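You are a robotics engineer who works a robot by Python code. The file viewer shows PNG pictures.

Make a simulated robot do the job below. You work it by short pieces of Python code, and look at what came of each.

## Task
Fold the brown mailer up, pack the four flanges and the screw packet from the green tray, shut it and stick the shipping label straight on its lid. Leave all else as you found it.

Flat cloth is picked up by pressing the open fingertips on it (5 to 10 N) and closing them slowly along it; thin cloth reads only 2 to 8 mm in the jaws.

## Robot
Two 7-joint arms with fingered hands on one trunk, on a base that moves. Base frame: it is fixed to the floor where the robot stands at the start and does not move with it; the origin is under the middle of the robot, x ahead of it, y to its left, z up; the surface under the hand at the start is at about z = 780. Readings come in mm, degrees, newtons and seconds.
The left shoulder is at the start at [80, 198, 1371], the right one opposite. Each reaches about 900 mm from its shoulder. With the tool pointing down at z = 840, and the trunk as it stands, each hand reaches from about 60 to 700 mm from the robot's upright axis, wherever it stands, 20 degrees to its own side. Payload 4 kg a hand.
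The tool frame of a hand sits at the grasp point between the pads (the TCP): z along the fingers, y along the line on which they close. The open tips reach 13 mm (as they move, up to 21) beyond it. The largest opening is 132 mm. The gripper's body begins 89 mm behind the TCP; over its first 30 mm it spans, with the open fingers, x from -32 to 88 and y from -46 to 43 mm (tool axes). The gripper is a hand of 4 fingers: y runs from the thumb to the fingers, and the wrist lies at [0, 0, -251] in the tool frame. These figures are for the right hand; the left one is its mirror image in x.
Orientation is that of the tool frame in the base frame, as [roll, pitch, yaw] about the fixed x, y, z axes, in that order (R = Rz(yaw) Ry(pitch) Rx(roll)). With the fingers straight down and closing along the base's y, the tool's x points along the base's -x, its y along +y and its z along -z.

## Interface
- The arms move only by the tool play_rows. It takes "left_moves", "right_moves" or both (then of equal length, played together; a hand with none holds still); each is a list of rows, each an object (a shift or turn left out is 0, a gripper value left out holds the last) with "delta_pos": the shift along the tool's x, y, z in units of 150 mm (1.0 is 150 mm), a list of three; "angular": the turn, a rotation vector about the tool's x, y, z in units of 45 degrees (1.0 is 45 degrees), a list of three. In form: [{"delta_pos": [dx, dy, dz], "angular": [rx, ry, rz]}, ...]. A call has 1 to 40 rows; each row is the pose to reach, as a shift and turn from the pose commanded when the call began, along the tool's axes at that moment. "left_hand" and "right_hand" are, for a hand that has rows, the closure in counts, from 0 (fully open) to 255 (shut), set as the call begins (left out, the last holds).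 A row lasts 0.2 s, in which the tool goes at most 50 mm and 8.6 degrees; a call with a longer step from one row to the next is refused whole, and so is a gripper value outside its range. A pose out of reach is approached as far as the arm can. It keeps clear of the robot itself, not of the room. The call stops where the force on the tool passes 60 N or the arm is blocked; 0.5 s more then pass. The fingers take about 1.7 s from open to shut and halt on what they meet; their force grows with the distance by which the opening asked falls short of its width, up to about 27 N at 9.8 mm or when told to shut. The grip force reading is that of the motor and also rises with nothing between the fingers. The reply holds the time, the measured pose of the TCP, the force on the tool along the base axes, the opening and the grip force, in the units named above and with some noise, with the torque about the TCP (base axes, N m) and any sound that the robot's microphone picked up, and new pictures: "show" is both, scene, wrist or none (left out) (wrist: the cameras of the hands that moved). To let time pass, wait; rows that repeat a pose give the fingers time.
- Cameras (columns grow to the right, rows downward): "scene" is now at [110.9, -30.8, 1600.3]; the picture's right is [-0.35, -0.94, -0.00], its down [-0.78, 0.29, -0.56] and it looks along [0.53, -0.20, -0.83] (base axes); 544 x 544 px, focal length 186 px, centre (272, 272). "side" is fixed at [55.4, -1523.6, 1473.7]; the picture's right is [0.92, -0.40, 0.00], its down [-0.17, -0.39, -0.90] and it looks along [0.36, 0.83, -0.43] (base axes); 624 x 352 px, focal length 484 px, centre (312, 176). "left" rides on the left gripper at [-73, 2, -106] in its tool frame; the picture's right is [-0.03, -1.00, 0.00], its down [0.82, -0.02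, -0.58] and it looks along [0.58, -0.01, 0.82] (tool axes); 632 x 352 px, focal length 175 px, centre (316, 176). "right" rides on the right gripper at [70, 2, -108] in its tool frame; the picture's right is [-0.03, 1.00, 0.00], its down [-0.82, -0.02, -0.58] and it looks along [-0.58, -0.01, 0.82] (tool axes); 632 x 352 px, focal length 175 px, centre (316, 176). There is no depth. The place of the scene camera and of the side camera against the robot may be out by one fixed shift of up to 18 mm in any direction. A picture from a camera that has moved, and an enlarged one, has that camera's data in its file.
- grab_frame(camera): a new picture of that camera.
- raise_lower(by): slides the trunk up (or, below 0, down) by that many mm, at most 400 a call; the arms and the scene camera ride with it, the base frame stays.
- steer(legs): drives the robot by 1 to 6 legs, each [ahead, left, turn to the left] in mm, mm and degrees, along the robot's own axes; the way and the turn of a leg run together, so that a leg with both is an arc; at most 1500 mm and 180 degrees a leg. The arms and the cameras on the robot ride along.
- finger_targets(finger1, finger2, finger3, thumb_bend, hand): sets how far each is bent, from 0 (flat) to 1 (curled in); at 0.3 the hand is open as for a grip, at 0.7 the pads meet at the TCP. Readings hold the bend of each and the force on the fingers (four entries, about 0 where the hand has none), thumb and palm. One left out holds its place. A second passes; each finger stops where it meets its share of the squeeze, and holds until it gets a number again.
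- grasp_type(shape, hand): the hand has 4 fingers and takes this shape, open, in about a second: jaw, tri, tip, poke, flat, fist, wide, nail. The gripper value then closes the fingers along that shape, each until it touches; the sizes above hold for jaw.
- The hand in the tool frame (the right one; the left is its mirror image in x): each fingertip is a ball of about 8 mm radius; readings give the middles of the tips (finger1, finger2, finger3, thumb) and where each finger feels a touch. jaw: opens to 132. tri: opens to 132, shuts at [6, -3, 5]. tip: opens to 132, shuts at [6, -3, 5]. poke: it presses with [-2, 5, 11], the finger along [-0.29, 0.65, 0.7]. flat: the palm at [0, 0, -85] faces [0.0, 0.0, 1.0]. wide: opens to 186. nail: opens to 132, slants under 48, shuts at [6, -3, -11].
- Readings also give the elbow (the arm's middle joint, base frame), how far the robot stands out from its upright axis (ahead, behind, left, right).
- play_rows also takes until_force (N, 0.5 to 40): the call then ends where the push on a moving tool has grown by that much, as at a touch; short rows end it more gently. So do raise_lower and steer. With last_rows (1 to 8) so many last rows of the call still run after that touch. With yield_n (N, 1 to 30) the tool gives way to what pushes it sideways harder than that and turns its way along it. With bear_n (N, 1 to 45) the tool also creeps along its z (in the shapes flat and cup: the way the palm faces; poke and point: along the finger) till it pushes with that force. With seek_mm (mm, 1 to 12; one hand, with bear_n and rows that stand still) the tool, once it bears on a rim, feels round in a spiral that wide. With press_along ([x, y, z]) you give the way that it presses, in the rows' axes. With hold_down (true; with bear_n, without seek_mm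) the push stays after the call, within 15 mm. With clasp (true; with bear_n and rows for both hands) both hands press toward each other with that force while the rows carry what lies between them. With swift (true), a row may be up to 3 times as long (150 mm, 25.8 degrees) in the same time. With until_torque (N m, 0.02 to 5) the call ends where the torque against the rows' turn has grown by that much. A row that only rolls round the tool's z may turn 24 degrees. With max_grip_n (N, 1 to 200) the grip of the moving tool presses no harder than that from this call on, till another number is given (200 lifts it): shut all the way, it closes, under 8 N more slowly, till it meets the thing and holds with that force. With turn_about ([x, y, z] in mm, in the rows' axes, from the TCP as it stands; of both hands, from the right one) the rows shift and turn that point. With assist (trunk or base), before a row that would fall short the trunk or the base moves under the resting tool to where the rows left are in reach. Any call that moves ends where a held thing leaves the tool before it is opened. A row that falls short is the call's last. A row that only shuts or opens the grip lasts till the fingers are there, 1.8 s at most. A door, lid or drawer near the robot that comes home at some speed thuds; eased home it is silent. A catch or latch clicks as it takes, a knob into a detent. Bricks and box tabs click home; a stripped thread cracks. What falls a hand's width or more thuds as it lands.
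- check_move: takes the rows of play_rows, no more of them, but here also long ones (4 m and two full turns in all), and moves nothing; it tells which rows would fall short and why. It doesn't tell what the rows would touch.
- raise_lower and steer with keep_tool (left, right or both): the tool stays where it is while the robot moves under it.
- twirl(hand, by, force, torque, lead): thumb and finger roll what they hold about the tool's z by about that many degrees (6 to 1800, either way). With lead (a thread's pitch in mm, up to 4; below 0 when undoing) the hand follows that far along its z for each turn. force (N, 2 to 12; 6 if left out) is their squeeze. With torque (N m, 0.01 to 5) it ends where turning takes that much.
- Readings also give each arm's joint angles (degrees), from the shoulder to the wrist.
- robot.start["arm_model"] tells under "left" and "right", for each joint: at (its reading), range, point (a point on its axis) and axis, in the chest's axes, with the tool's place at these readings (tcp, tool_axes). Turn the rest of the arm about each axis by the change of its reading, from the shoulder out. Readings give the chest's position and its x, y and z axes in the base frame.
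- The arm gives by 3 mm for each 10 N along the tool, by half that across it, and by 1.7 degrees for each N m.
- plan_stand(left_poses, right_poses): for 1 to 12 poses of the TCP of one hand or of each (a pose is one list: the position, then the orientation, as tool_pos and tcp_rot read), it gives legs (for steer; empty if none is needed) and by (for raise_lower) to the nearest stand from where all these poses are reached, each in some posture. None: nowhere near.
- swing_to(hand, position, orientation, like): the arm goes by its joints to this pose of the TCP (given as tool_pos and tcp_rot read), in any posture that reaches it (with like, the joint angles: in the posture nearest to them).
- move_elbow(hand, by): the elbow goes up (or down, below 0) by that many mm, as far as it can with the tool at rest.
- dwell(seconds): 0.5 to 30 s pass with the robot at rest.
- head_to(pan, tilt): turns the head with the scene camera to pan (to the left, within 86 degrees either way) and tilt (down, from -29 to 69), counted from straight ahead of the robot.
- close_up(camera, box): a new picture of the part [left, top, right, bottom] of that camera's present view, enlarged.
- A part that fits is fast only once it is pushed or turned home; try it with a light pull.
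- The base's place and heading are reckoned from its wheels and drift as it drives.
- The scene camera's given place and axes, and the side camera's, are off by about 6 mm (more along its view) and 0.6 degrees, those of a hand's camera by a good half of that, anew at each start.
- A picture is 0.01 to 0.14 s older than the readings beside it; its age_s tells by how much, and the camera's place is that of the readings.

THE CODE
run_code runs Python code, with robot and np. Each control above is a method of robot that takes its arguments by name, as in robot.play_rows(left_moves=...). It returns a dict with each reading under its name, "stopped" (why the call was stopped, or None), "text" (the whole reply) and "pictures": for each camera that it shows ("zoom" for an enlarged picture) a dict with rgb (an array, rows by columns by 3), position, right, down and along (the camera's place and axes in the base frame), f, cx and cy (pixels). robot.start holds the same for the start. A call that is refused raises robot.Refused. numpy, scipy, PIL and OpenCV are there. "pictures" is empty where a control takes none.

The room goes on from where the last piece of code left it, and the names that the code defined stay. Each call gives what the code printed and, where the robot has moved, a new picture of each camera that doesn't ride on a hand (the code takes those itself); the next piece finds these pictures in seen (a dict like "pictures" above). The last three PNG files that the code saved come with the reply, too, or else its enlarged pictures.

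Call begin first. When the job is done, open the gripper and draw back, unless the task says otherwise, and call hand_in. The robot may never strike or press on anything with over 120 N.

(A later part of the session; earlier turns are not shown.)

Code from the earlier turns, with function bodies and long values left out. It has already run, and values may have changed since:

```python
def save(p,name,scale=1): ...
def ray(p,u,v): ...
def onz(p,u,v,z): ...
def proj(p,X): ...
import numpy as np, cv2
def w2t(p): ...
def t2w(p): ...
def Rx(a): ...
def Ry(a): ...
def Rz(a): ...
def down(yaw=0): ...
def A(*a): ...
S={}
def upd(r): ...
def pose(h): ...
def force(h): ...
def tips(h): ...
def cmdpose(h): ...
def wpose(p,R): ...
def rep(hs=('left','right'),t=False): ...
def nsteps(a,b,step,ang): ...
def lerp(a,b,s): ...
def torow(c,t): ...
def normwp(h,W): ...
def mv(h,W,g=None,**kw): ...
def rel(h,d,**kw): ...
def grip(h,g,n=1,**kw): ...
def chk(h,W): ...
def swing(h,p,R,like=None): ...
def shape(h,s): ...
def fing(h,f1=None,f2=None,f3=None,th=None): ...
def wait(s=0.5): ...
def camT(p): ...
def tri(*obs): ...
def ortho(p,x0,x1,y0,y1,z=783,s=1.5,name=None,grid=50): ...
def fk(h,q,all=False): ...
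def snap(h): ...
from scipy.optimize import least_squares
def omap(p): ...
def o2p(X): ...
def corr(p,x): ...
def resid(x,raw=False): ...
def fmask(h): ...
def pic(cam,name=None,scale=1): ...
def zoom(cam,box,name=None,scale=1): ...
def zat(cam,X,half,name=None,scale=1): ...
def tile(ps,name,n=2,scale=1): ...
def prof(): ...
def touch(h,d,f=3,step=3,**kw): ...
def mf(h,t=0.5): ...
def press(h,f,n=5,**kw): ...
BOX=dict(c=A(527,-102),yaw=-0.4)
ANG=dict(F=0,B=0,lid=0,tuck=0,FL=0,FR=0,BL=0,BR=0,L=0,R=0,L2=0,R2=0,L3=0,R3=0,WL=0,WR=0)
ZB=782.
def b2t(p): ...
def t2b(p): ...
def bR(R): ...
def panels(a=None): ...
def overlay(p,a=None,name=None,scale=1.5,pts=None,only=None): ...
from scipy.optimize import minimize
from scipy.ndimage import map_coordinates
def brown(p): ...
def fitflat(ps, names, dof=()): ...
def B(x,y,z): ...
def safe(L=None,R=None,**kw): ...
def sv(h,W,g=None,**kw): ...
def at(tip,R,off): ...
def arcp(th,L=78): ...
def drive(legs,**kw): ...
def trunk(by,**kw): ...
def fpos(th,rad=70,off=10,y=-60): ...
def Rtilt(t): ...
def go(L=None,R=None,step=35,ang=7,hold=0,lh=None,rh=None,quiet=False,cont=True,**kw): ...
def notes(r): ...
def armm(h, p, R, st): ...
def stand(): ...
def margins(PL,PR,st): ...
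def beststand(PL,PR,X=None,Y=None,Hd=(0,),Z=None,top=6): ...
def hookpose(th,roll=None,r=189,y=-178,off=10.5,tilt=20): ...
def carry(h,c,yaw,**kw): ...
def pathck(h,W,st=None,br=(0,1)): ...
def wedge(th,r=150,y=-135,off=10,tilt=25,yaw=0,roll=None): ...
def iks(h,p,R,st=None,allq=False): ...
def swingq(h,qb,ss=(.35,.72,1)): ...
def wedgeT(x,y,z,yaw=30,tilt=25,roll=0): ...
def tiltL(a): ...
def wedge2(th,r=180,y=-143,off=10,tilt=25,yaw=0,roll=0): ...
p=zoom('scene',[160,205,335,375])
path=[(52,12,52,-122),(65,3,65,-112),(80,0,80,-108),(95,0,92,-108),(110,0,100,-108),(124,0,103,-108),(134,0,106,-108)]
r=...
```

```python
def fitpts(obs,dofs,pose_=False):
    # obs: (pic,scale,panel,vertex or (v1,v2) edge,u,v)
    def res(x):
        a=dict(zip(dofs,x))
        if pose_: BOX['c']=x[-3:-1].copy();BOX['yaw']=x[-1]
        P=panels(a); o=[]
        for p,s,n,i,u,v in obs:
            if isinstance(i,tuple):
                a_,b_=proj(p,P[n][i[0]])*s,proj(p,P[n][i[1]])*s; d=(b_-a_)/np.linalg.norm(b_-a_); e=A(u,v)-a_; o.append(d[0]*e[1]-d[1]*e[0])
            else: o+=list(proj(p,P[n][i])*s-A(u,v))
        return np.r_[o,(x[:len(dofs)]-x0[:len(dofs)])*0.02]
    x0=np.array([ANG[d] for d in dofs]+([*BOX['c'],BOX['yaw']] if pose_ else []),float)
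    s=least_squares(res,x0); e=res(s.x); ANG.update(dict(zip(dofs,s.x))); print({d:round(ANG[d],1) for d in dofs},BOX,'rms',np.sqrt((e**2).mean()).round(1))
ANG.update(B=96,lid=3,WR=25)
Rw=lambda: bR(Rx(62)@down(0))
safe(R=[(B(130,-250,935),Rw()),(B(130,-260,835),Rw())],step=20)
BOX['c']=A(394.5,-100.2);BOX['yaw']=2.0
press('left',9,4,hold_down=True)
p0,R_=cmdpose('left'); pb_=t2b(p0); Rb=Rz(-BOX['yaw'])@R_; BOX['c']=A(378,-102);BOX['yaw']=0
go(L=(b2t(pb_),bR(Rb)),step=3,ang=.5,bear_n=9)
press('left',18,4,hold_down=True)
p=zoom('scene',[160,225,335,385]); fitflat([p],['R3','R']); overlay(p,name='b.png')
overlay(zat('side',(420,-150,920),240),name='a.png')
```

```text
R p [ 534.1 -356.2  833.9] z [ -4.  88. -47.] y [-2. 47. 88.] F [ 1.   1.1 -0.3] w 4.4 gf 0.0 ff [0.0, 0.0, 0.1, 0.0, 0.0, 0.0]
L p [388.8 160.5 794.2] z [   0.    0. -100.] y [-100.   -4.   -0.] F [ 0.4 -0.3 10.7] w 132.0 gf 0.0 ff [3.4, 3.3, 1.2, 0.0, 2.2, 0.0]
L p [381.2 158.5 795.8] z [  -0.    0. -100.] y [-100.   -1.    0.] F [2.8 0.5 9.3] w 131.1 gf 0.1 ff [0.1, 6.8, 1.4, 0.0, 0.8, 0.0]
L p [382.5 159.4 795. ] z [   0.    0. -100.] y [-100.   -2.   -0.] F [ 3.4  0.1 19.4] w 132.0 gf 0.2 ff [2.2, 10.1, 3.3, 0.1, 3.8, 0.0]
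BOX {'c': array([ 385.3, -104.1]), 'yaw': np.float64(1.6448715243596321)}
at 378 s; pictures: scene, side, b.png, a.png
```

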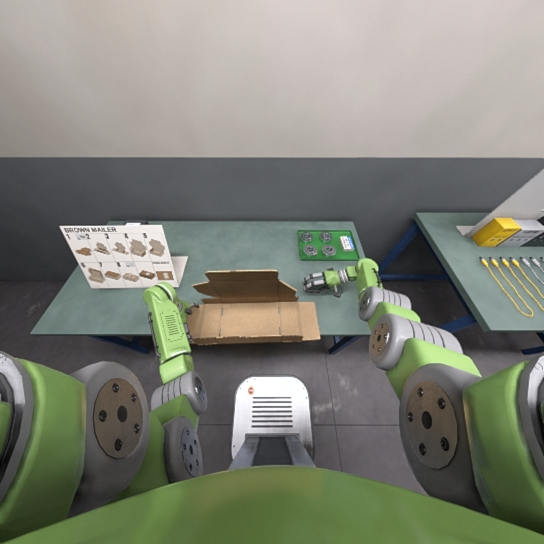

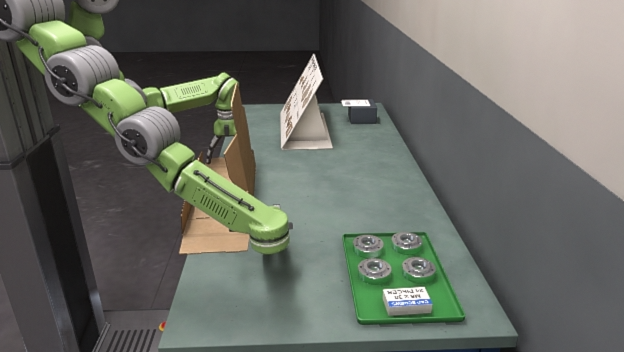

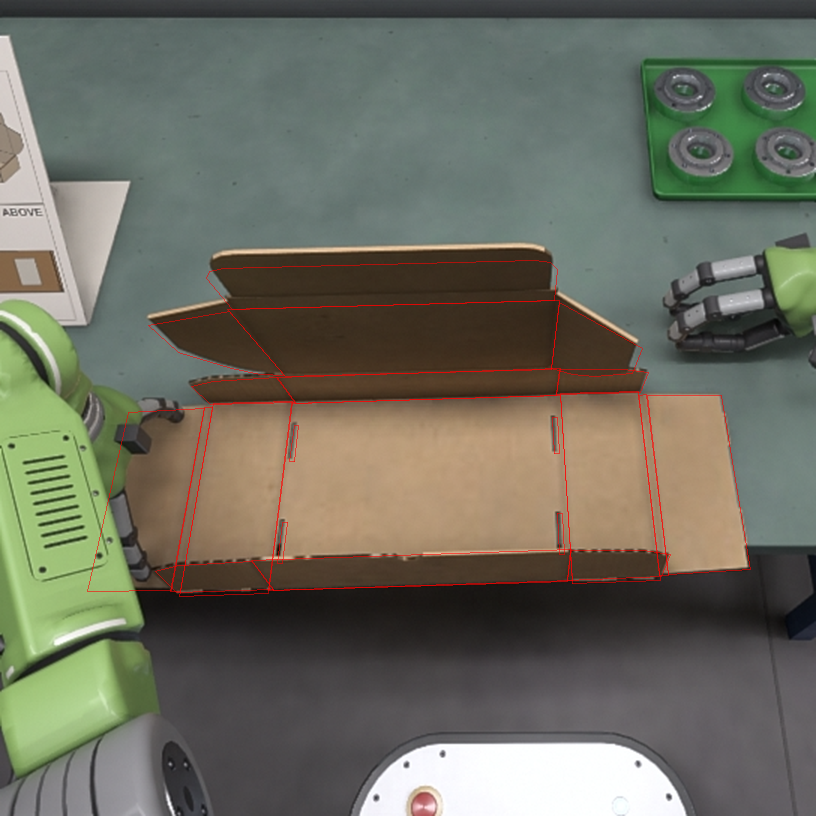

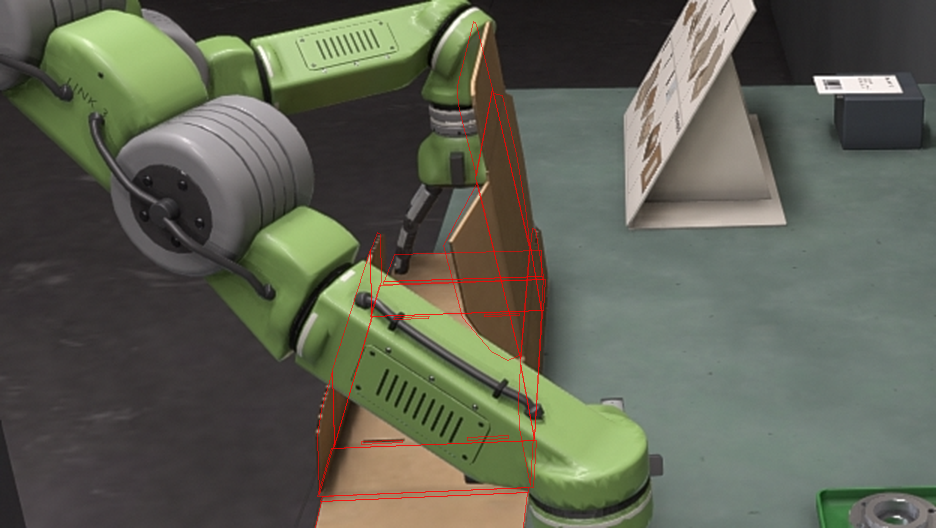

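```python
BOX['c']=A(385.3,-102.8);BOX['yaw']=1.8; ANG.update(B=95,lid=2,WR=25)
MM=np.diag([1.,-1,1]); MX=np.diag([-1.,1,1])
def side(h,tip,R,off):
    # poses are given for the right hand on the right side, in box axes; mirrored for the left
    tip=np.array(tip,float); off=np.array(off,float)
    if h=='left': tip=MM@tip; R=MM@R@MX; off=MX@off
    return at(b2t(tip),bR(R),off)
def tabpose(h,e,al,rc=55,z=42,gap=0,tilt=62):
    a=np.radians(al); d=A(-e*np.sin(a),-np.cos(a),0); n=A(e*np.cos(a),-np.sin(a),0)
    c=A(87*e,-129.5,ZB+z)+rc*d+(10.5+gap+18*abs(n[0])+4.2*abs(n[1]))*n
    return side(h,c,Rx(tilt)@down(0),(0,0,5))
safe(R=tabpose('right',1,0,gap=10),step=15)
for al in (15,35,60,85,105,120,132):
    r=safe(R=tabpose('right',1,al),step=6,quiet=True); print(al,mf('right'),S['right_finger forces'],r.get('right_touch'))
ANG['BR']=130;ANG['B']=93
a=overlay(pic('right')); b=overlay(zat('scene',B(30,-130,820),130),scale=1.3)
safe(R=[tabpose('right',1,al) for al in (115,100,85)]+[tabpose('right',1,85,gap=25)],step=8)
ANG['BR']=95
tile([a,overlay(pic('right'))],'a.png',1); tile([b,overlay(zat('scene',B(30,-130,820),130),scale=1.3)],'b.png')
```

```text
R p [ 514.4 -289.   826.8] z [ -3.  88. -47.] y [-1. 47. 88.] F [ 0.9 -0.4  0.2] w 4.4 gf 0.0 ff [0.0, 0.0, 0.0, 0.0, 0.0, 0.0]
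15 [ 0.8  0.5 -0.2] [0.3, 0.0, 0.1, 0.0, 0.2, 0.0] [[25.9, 10.6, 7.1], None, None, None]
35 [ 2.3 -1.   0.9] [0.0, 0.1, 0.0, 0.0, 2.6, 0.1] [None, None, None, [22.9, -12.2, 13.8]]
60 [ 3.7 -4.7  0.8] [5.5, 0.1, 0.0, 0.1, 0.0, 0.1] [[22.4, 7.1, 14.8], None, None, [23.3, -12.4, 15.6]]
85 [ 4.  -6.6  1.7] [7.2, 0.1, 0.1, 0.0, 0.0, 0.0] [[23.4, 9.3, 13.7], None, None, None]
105 [  3.4 -14.4   4.2] [13.4, 0.1, 0.1, 0.0, 0.9, 0.0] [[21.3, 7.9, 13.1], None, None, [23.4, -13.0, 15.1]]
120 [  1.4 -16.7   6. ] [16.6, 0.0, 0.1, 0.0, 2.6, 0.0] [[22.1, 5.6, 11.8], None, None, [23.1, -12.1, 13.8]]
132 [ 1.4 -6.7  1.6] [0.1, 0.1, 0.0, 0.0, 8.8, 0.0] [None, None, None, [23.1, -12.5, 14.1]]
R p [ 425.6 -281.8  825.2] z [ -2.  88. -47.] y [-1. 47. 88.] F [-0.4  0.2  0.3] w 6.1 gf 0.0 ff [0.0, 0.1, 0.0, 0.0, 0.1, 0.1]
at 395 s; pictures: scene, side, a.png, b.png
```

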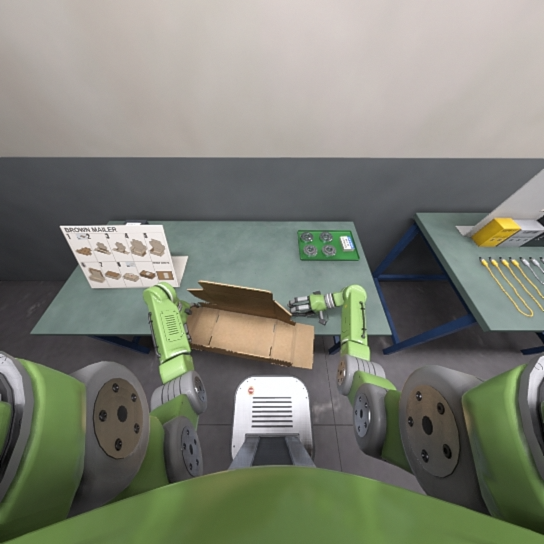

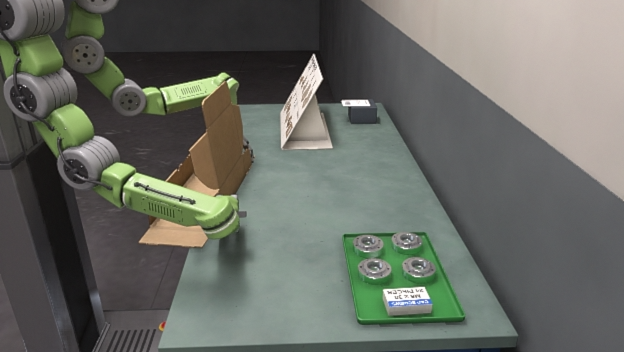

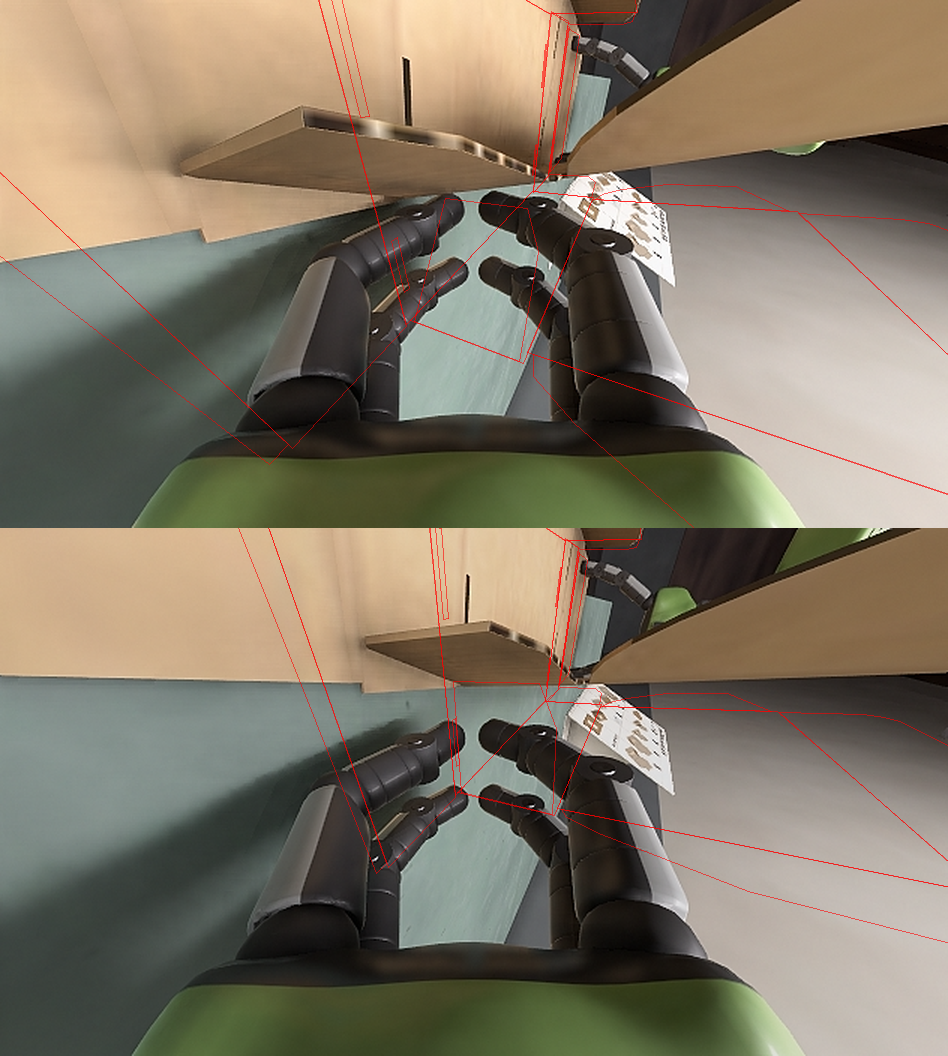

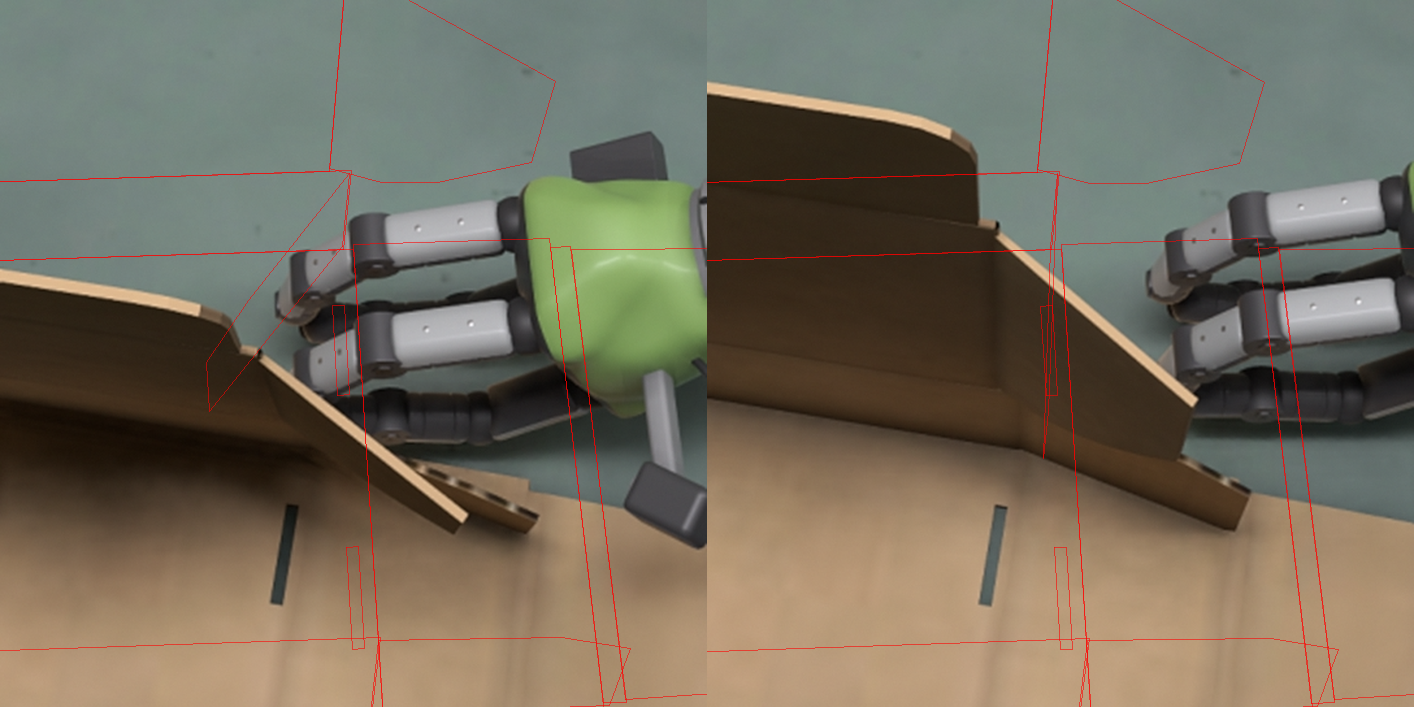

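```python
safe(R=pose('right')[0]+A(20,-90,60),step=20)
BOX['c']=A(335,-100);BOX['yaw']=-10; ANG.update(BR=12,B=95)
p=zoom('scene',[160,235,335,395]); fitflat([p],['R3']); overlay(p,name='b.png'); rep('left')
for y in (-60,-90):
  for t in (0,-10,10):
    pathck('right',[(B(-86,y,835),bR(Ry(t)@down(-90))),(B(-86,y,895),bR(Ry(t)@down(-90)))],br=(1,))
print(stand())
```

```text
R p [ 443.4 -372.4  884.3] z [ -3.  88. -47.] y [-2. 47. 88.] F [ 1.   0.1 -0.8] w 6.1 gf 0.0 ff [0.0, 0.0, 0.0, 0.0, 0.0, 0.0]
BOX {'c': array([329.9, -76.7]), 'yaw': np.float64(-9.405851725672088)}
L p [382.1 161.2 794.5] z [  -0.    0. -100.] y [-100.   -0.   -0.] F [-1.1  3.5 17.9] w 131.9 gf 0.1 ff [5.8, 5.6, 4.2, 0.0, 2.5, 0.0]
[ 235. -122.  835.]   12 [ -60  -38   65   68   40 -118  109]
[ 235. -122.  895.]   12 [ -60  -44   79   67   46 -128  115]
[ 235. -122.  835.]   15 [ -67  -39   63   72   28 -115  114]
[ 235. -122.  895.]   14 [ -67  -46   77   71   33 -124  118]
[ 235. -122.  835.]    9 [ -53  -32   62   66   53 -125  108]
[ 235. -122.  895.]    9 [ -53  -41   82   59   57 -132  112]
[ 230. -151.  835.]   17 [ -57  -43   65   75   40 -118  107]
[ 230. -151.  895.]   16 [ -57  -48   74   78   48 -131  115]
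[ 230. -151.  835.]   22 [ -66  -41   56   84   30 -117  114]
[ 230. -151.  895.]   17 [ -66  -46   66   86   37 -130  120]
[ 230. -151.  835.]   13 [ -50  -38   63   71   53 -126  105]
[ 230. -151.  895.]   13 [ -50  -45   77   70   60 -136  113]
[  -2.7 -197.9    0.2 1354.7]
at 396 s; pictures: scene, side, b.png
```

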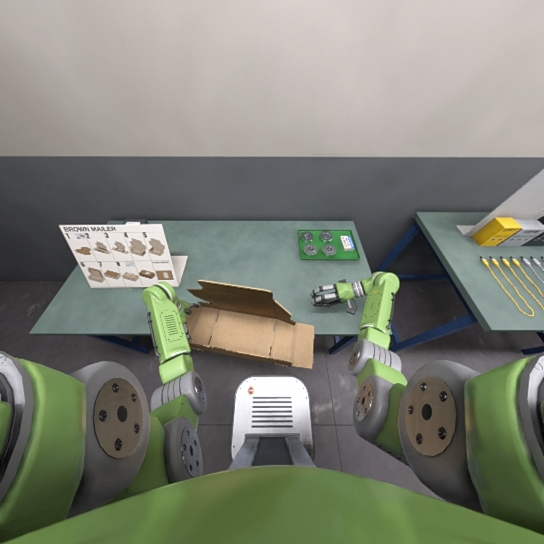

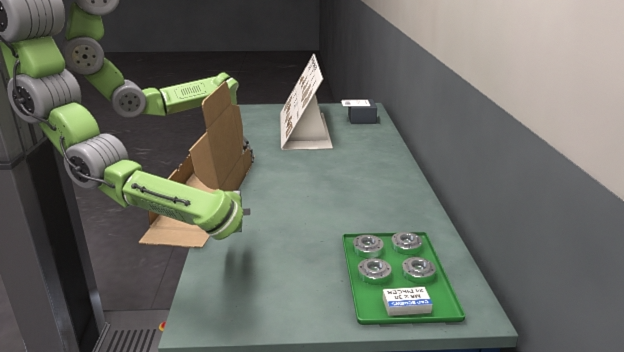

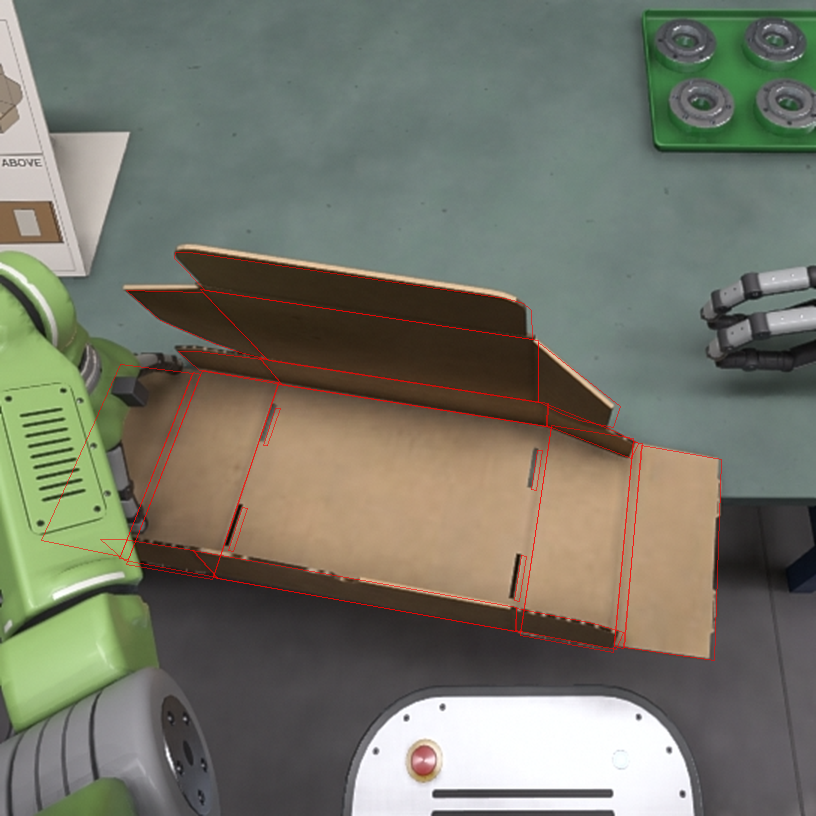

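```python
Rp=bR(Ry(2)@down(90))
safe(R=[(A(370,-400,900),Rx(20)@down(30)),(A(270,-320,900),down(75)),(B(-85,-130,895),Rp),(B(-85,-80,895),Rp)],rh=150)
overlay(pic('right'),name='a.png',scale=2)
```

```text
R p [ 233.4 -140.7  895.2] z [  -4.    1. -100.] y [-98.  17.   4.] F [-0.7  0.1  0.4] w 54.7 gf 0.1 ff [0.0, 0.1, 0.0, 0.0, 0.0, 0.0]
at 402 s; pictures: scene, side, a.png
```

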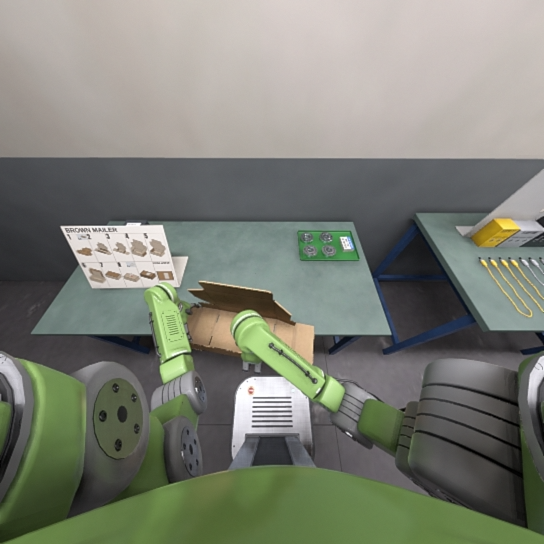

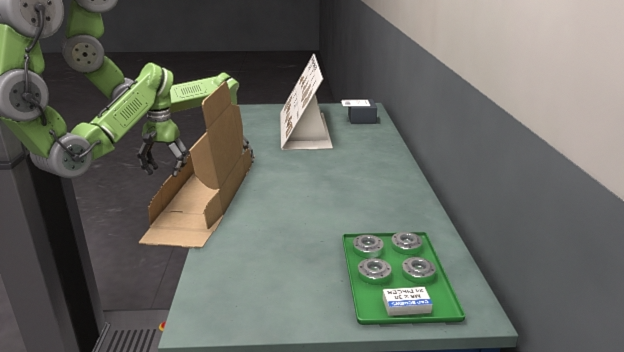

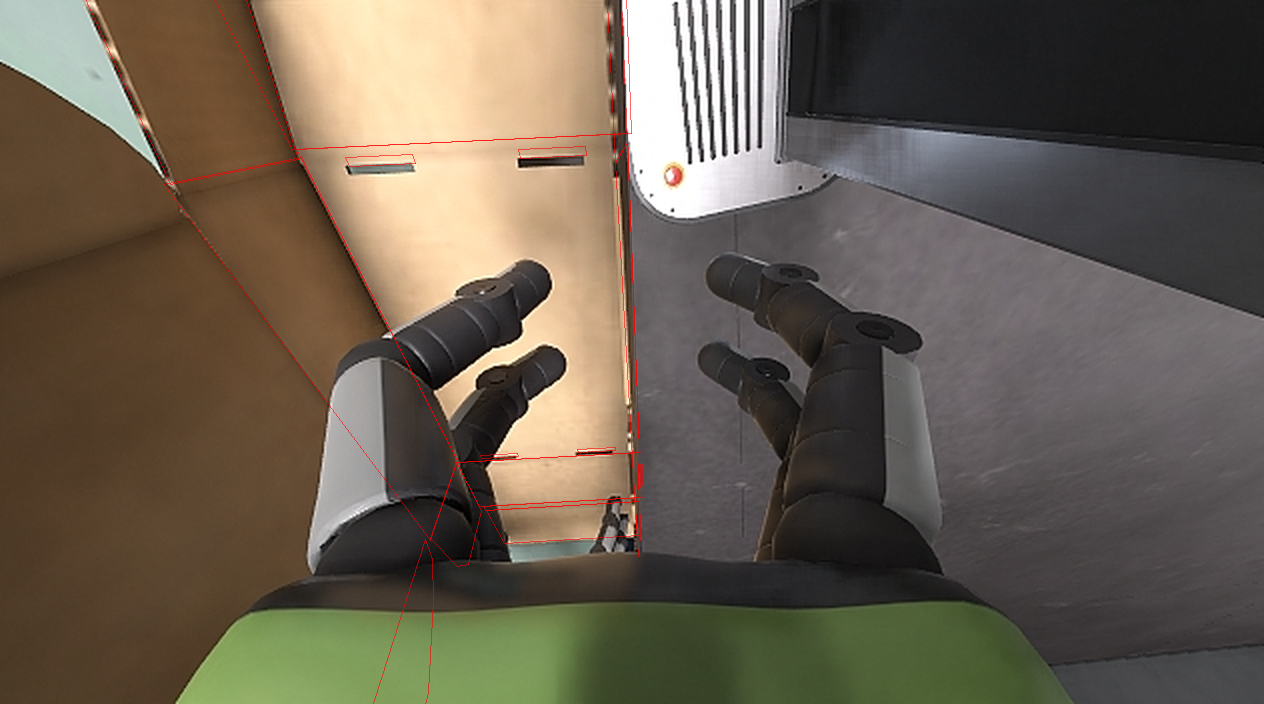

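```python
BOX['c']=A(330.3,-73.8)
safe(R=(B(-86.5,-80,834),Rp),step=15)
grip('right',255,3,max_grip_n=12)
safe(L=pose('left')[0]+A(0,0,115),step=15)
carry('right',(378,-105),0,step=8,ang=1.5)
fing('left',.22,.22,.22,.22)
p=zoom('scene',[160,225,335,385]); fitflat([p],['R3','L3']); overlay(p,name='b.png')
```

```text
R p [ 234.4 -137.5  834. ] z [  -4.    1. -100.] y [-99.  17.   4.] F [ 0.   0.2 -0.4] w 54.7 gf 0.0 ff [0.0, 0.1, 0.0, 0.0, 0.0, 0.0]
R p [ 234.1 -137.6  834.1] z [  -4.    1. -100.] y [-99.  17.   4.] F [-0.7  0.4 -0.8] w 0.0 gf 11.4 ff [11.7, 11.6, 13.1, 0.1, 10.1, 0.0]
L p [378.3 159.1 904.3] z [   0.   -1. -100.] y [-100.   -1.   -0.] F [-0.3 -0.1 -0.8] w 132.0 gf 0.0 ff [0.0, 0.1, 0.0, 0.1, 0.0, 0.0]
R p [ 294.1 -184.   831.9] z [  -3.    0. -100.] y [-100.    1.    3.] F [-0.4  0.5  2.4] w 0.0 gf 11.7 ff [11.7, 12.6, 12.2, 0.1, 12.0, 0.0]
BOX {'c': array([ 380.5, -102.2]), 'yaw': np.float64(0.8920293212277789)}
at 412 s; pictures: scene, side, b.png
```

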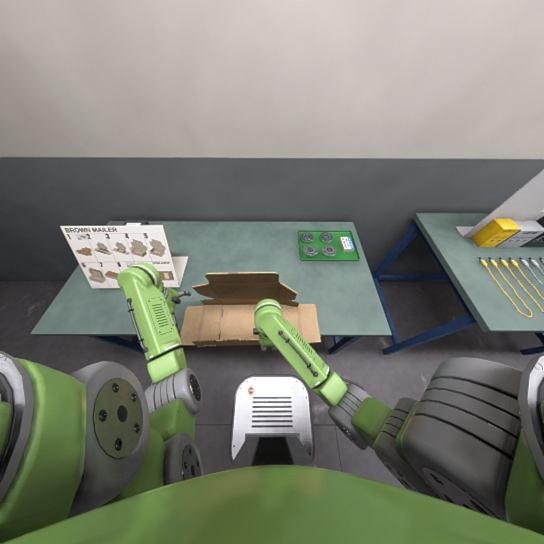

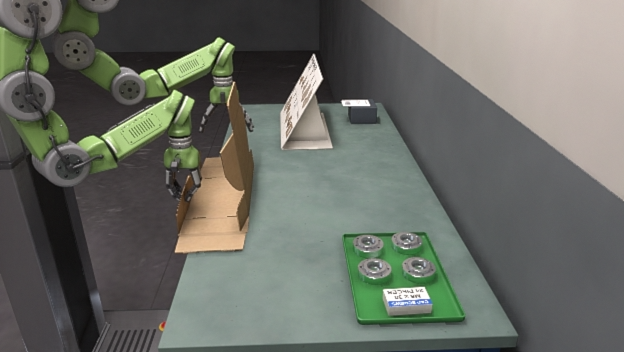

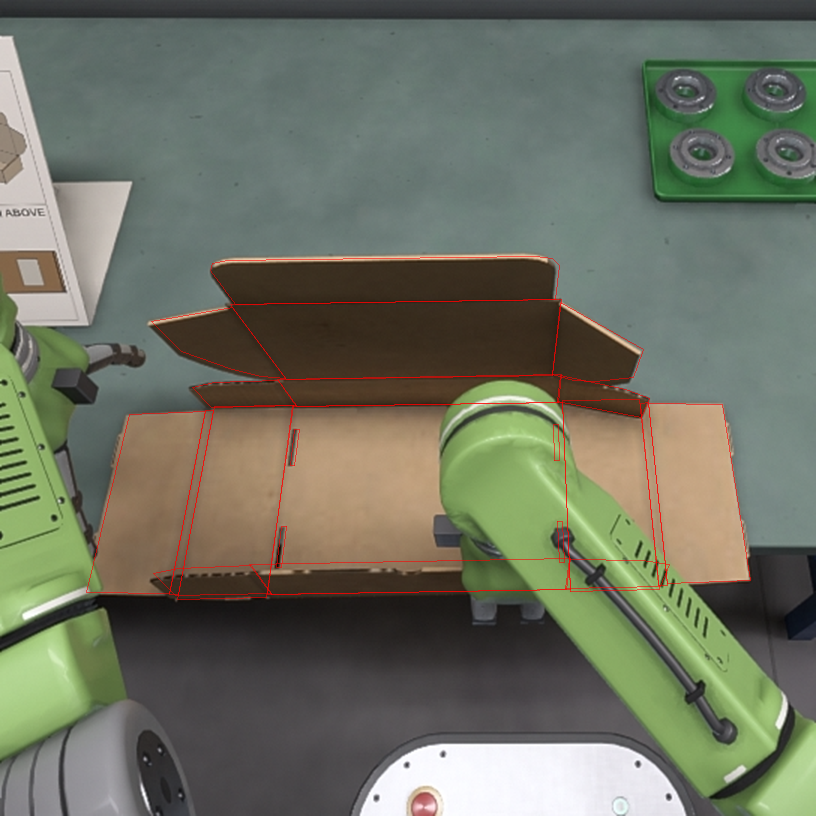

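```python
grip('right',150,3)
safe(R=[B(-86,-80,895),B(-80,-260,895)])
safe(L=[(B(-20,270,905),down(135)),(B(-20,250,905),bR(down(180))),(B(-15,38,905),bR(down(180))),(B(-15,38,800),bR(down(180)))])
r=press('left',22,7,hold_down=True); print(r.get('left_touch'))
safe(R=[(B(0,-320,890),Rx(25)@down(30)),(B(125,-290,860),bR(Rx(62)@down(0))),(B(125,-250,828),bR(Rx(62)@down(0)))],rh=245)
p=zoom('scene',[160,225,335,385]); fitflat([p],['R3']); overlay(p,name='b.png')
overlay(pic('right'),name='a.png')
```

```text
R p [ 292.7 -184.3  833.8] z [  -3.    0. -100.] y [-100.    1.    3.] F [-0.6  0.1 -0.5] w 53.7 gf 0.0 ff [0.1, 0.0, 0.0, 0.1, 0.1, 0.0]
R p [ 304.5 -363.1  895.1] z [  -3.    1. -100.] y [-100.    1.    3.] F [ 0.4  0.5 -0.3] w 53.7 gf 0.1 ff [0.1, 0.1, 0.0, 0.1, 0.0, 0.1]
L p [364.7 -62.4 799.9] z [  -0.    0. -100.] y [   1. -100.   -0.] F [ 0.2 -0.9  0.2] w 150.3 gf 0.1 ff [0.0, 0.1, 0.0, 0.1, 0.0, 0.1]
L p [366.3 -63.4 788.6] z [   1.   -1. -100.] y [   1. -100.    1.] F [-3.5  1.8 20.2] w 159.4 gf 10.1 ff [9.1, 3.0, 8.9, 0.1, 0.1, 0.0]
[[-18.3, 82.7, 5.6], [17.2, 83.6, 6.5], [17.9, -83.8, 4.5], None]
R p [ 509.1 -350.7  827.5] z [ -1.  88. -47.] y [-0. 47. 88.] F [ 0.2  0.5 -0.1] w 4.3 gf 0.0 ff [0.0, 0.0, 0.0, 0.0, 0.0, 0.1]
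BOX {'c': array([ 377.1, -104. ]), 'yaw': np.float64(1.4063611516320638)}
at 429 s; pictures: scene, side, b.png, a.png
```

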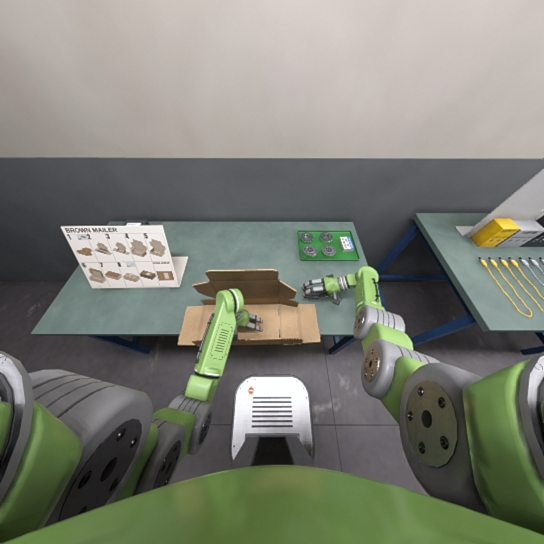

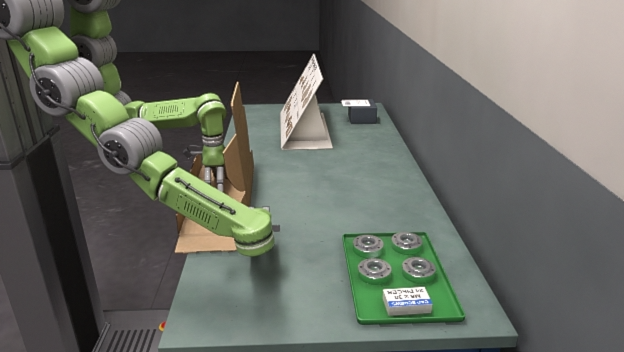

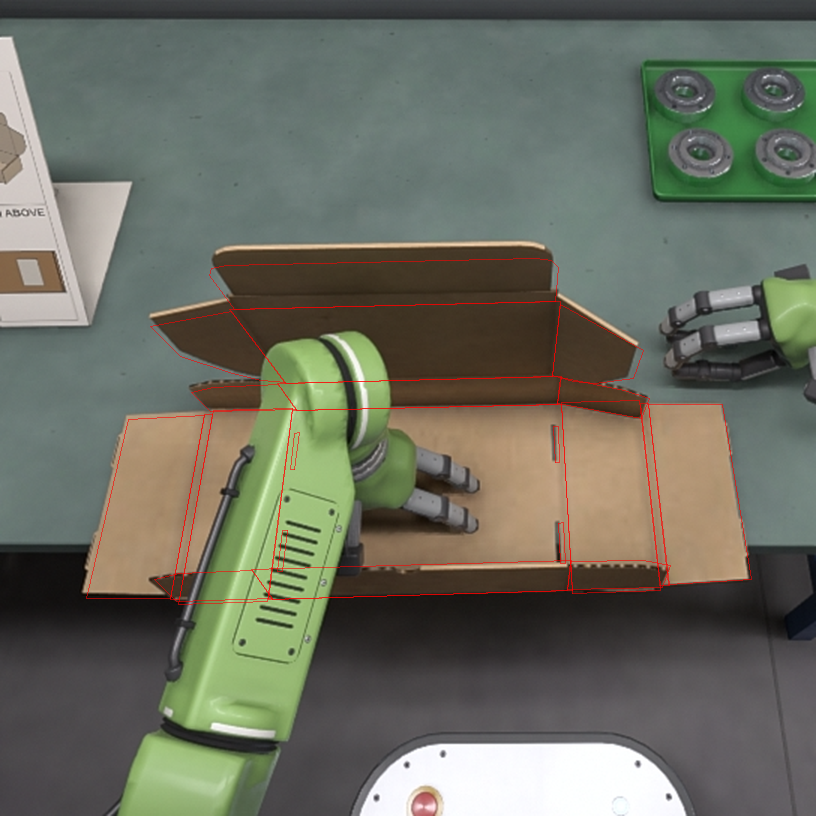

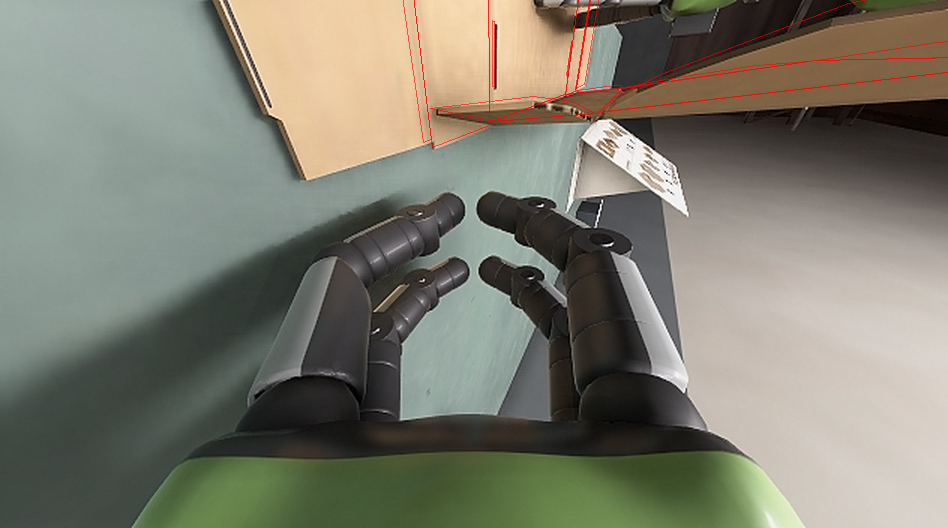

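```python
def fitflat(ps,names,slots=(),offs=(14,6,2,1.2)):
    ms=[cv2.GaussianBlur(brown(p),(0,0),1.2) for p in ps]
    def cost(x,off):
        BOX['c']=x[:2];BOX['yaw']=x[2]/3; P=panels(); c=0
        for n in list(names)+(list(slots) if off<=2.5 else []):
            q=P[n]; cen=q.mean(0); sl=n.startswith('slot')
            for i in range(len(q)-(0 if sl else 1)):
                q1=q[(i+1)%len(q)]
                t=np.linspace(.1,.9,max(4,int(np.linalg.norm(q1-q[i])/6)))[:,None]; e=q[i]+(q1-q[i])*t
                d=q1-q[i]; nn=(e[0]-cen); nn=nn-d*(nn@d)/(d@d); nn/=np.linalg.norm(nn)
                for p,m in zip(ps,ms):
                    for s in (1,-1):
                        X=e+nn*off*s-p['position']; al=X@p['along']
                        c+=(-2 if sl else 1)*s*map_coordinates(m,[p['cy']+p['f']*(X@p['down'])/al-.5,p['cx']+p['f']*(X@p['right'])/al-.5],order=1,mode='nearest').sum()
        return c
    x=np.r_[BOX['c'],BOX['yaw']*3]
    for off in offs:
        x=minimize(cost,x,args=(off,),method='Nelder-Mead',options=dict(initial_simplex=np.vstack([x,x+np.eye(3)*off]),xatol=.05,fatol=.01)).x
    cost(x,1); BOX['yaw']=round(float(BOX['yaw']),2); print('BOX',BOX)
fitflat([p],['R3','L3'],['slot1-1','slot-1-1'])
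def foldtab(h,e,als,lim=6,**k):
    for al in als:
        r=sv(h,tabpose(h,e,al,**k),step=6,quiet=True); f=mf(h); print(al,f,S[h+'_finger forces'],r.get(h+'_touch'))
        if np.linalg.norm(f)>lim: print('ABORT'); return False
    return True
safe(R=tabpose('right',1,10,gap=10),step=15)
ok=foldtab('right',1,(25,40,55,70,85,100,115,132))
ANG['BR']=130 if ok else 50;ANG['B']=93
tile([overlay(pic('right')),overlay(zat('scene',B(30,-130,820),130),scale=1.3)],'a.png',1)
```

```text
BOX {'c': array([ 378.8, -101. ]), 'yaw': 0.99}
R p [ 499.1 -294.1  825.4] z [ -1.  88. -47.] y [-0. 47. 88.] F [-0.5 -0.7 -0.6] w 4.3 gf 0.1 ff [0.0, 0.0, 0.0, 0.0, 0.1, 0.0]
25 [1.1 0.1 0.7] [0.9, 0.0, 0.0, 0.1, 0.0, 0.1] [[25.1, 11.6, 8.8], None, None, None]
40 [ 9.4 -2.9  0.4] [10.5, 0.0, 0.0, 0.0, 0.0, 0.0] [[22.8, 7.1, 13.5], None, None, None]
ABORT
at 434 s; pictures: scene, side, a.png
```

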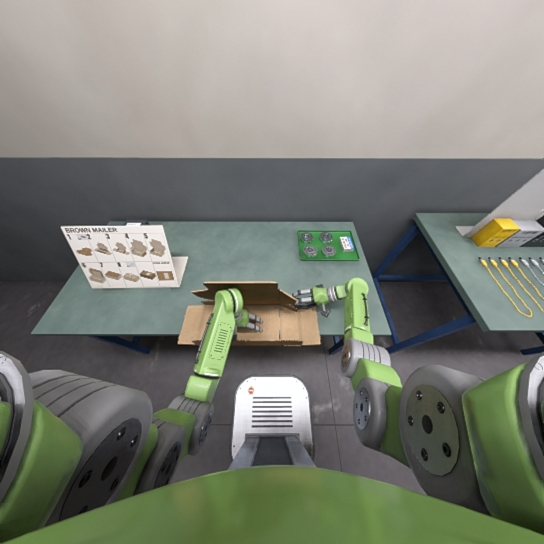

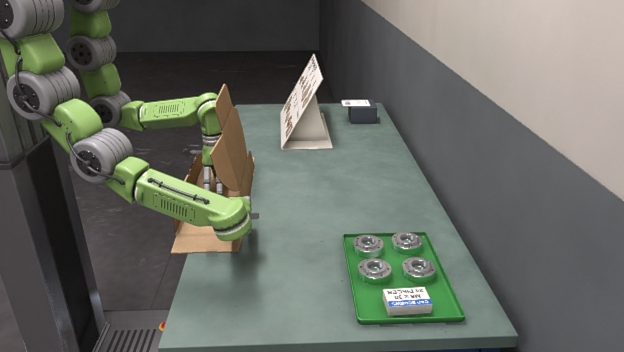

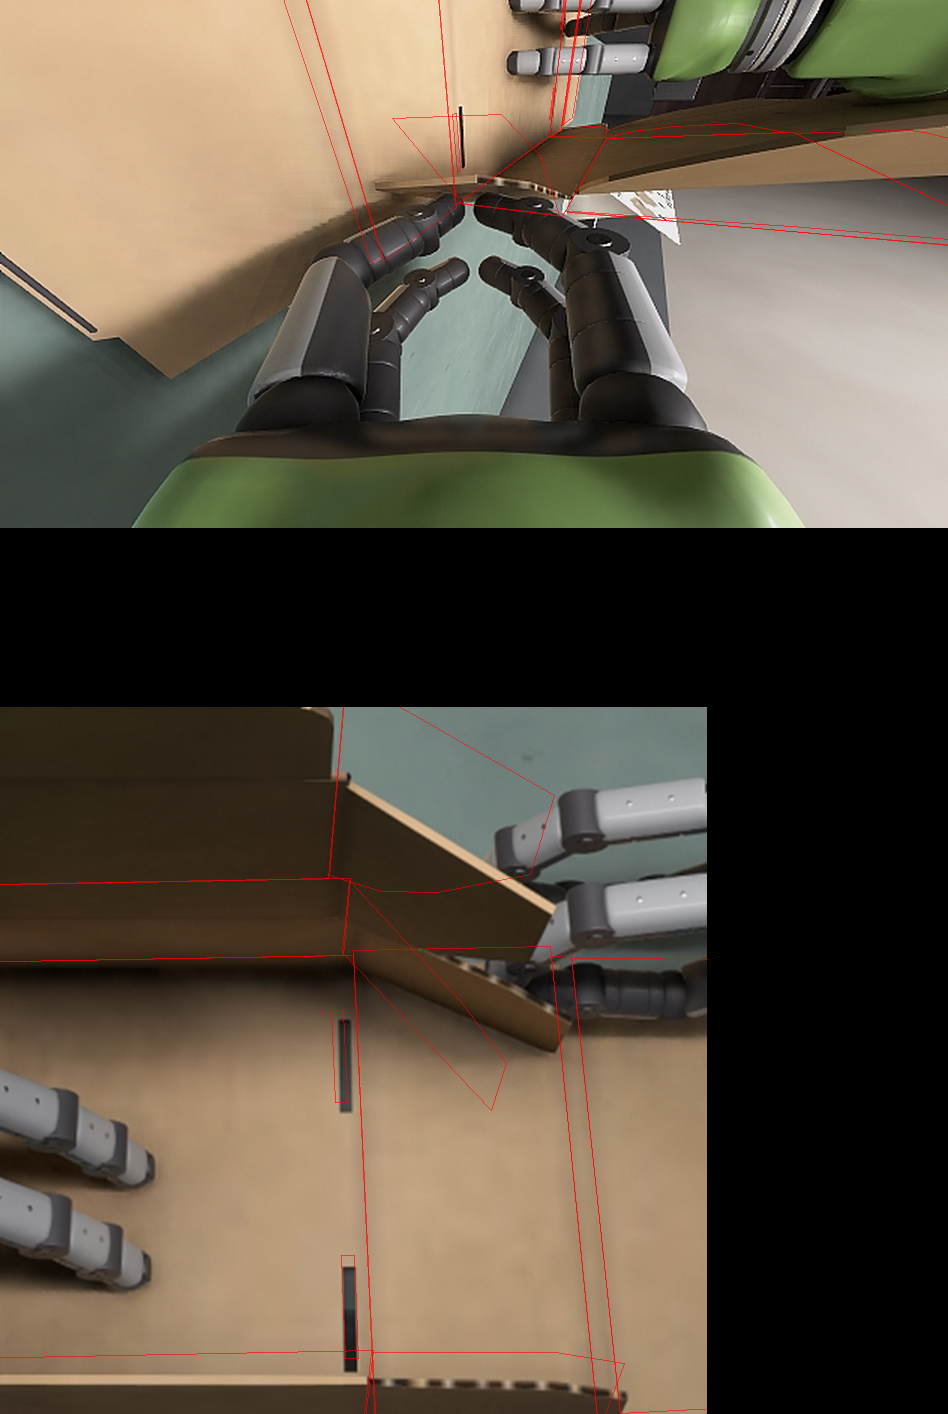

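```python
safe(R=[tabpose('right',1,20),tabpose('right',1,5,gap=12)],step=6,quiet=True)
safe(R=tabpose('right',1,5,gap=12,rc=60,z=17,tilt=35),step=8,ang=4)
p=zoom('scene',[160,225,335,385]); fitflat([p],['R3','L3'],['slot1-1','slot-1-1'])
ok=foldtab('right',1,(15,25,33,41,50,60),rc=60,z=17,tilt=35)
ANG['BR']=58 if ok else 30;ANG['B']=93
tile([overlay(pic('right')),overlay(zat('scene',B(30,-130,820),130),scale=1.3)],'a.png',1)
```

```text
R p [ 504.1 -295.8  802.6] z [ -1.  57. -82.] y [-1. 82. 57.] F [ 0.2 -0.7 -0.4] w 4.3 gf 0.2 ff [0.0, 0.0, 0.0, 0.0, 0.0, 0.0]
BOX {'c': array([ 376.8, -101.9]), 'yaw': -0.49}
15 [ 0.1 -0.1 -0.1] [0.2, 0.1, 0.0, 0.1, 0.0, 0.0] [[26.4, 28.2, -6.7], None, None, None]
25 [2.6 0.1 0.1] [2.5, 0.0, 0.1, 0.0, 0.0, 0.0] [[26.6, 29.9, -6.7], None, None, None]
33 [ 4.4 -1.6  0.6] [4.4, 0.1, 0.1, 0.1, 0.1, 0.0] [[25.3, 31.3, -6.3], None, None, None]
41 [ 2.7 -1.1  0.2] [2.2, 0.1, 0.1, 0.0, 0.0, 0.1] [[23.3, 32.1, -4.1], None, None, None]
50 [ 1.2 -1.1 -0.2] [0.9, 0.1, 0.1, 0.0, 0.0, 0.0] [[23.0, 34.1, -4.8], None, None, None]
60 [ 0.9 -1.2  0.4] [0.8, 0.0, 0.0, 0.0, 0.0, 0.0] [[22.0, 33.7, -4.6], None, None, None]
at 447 s; pictures: scene, side, a.png
```

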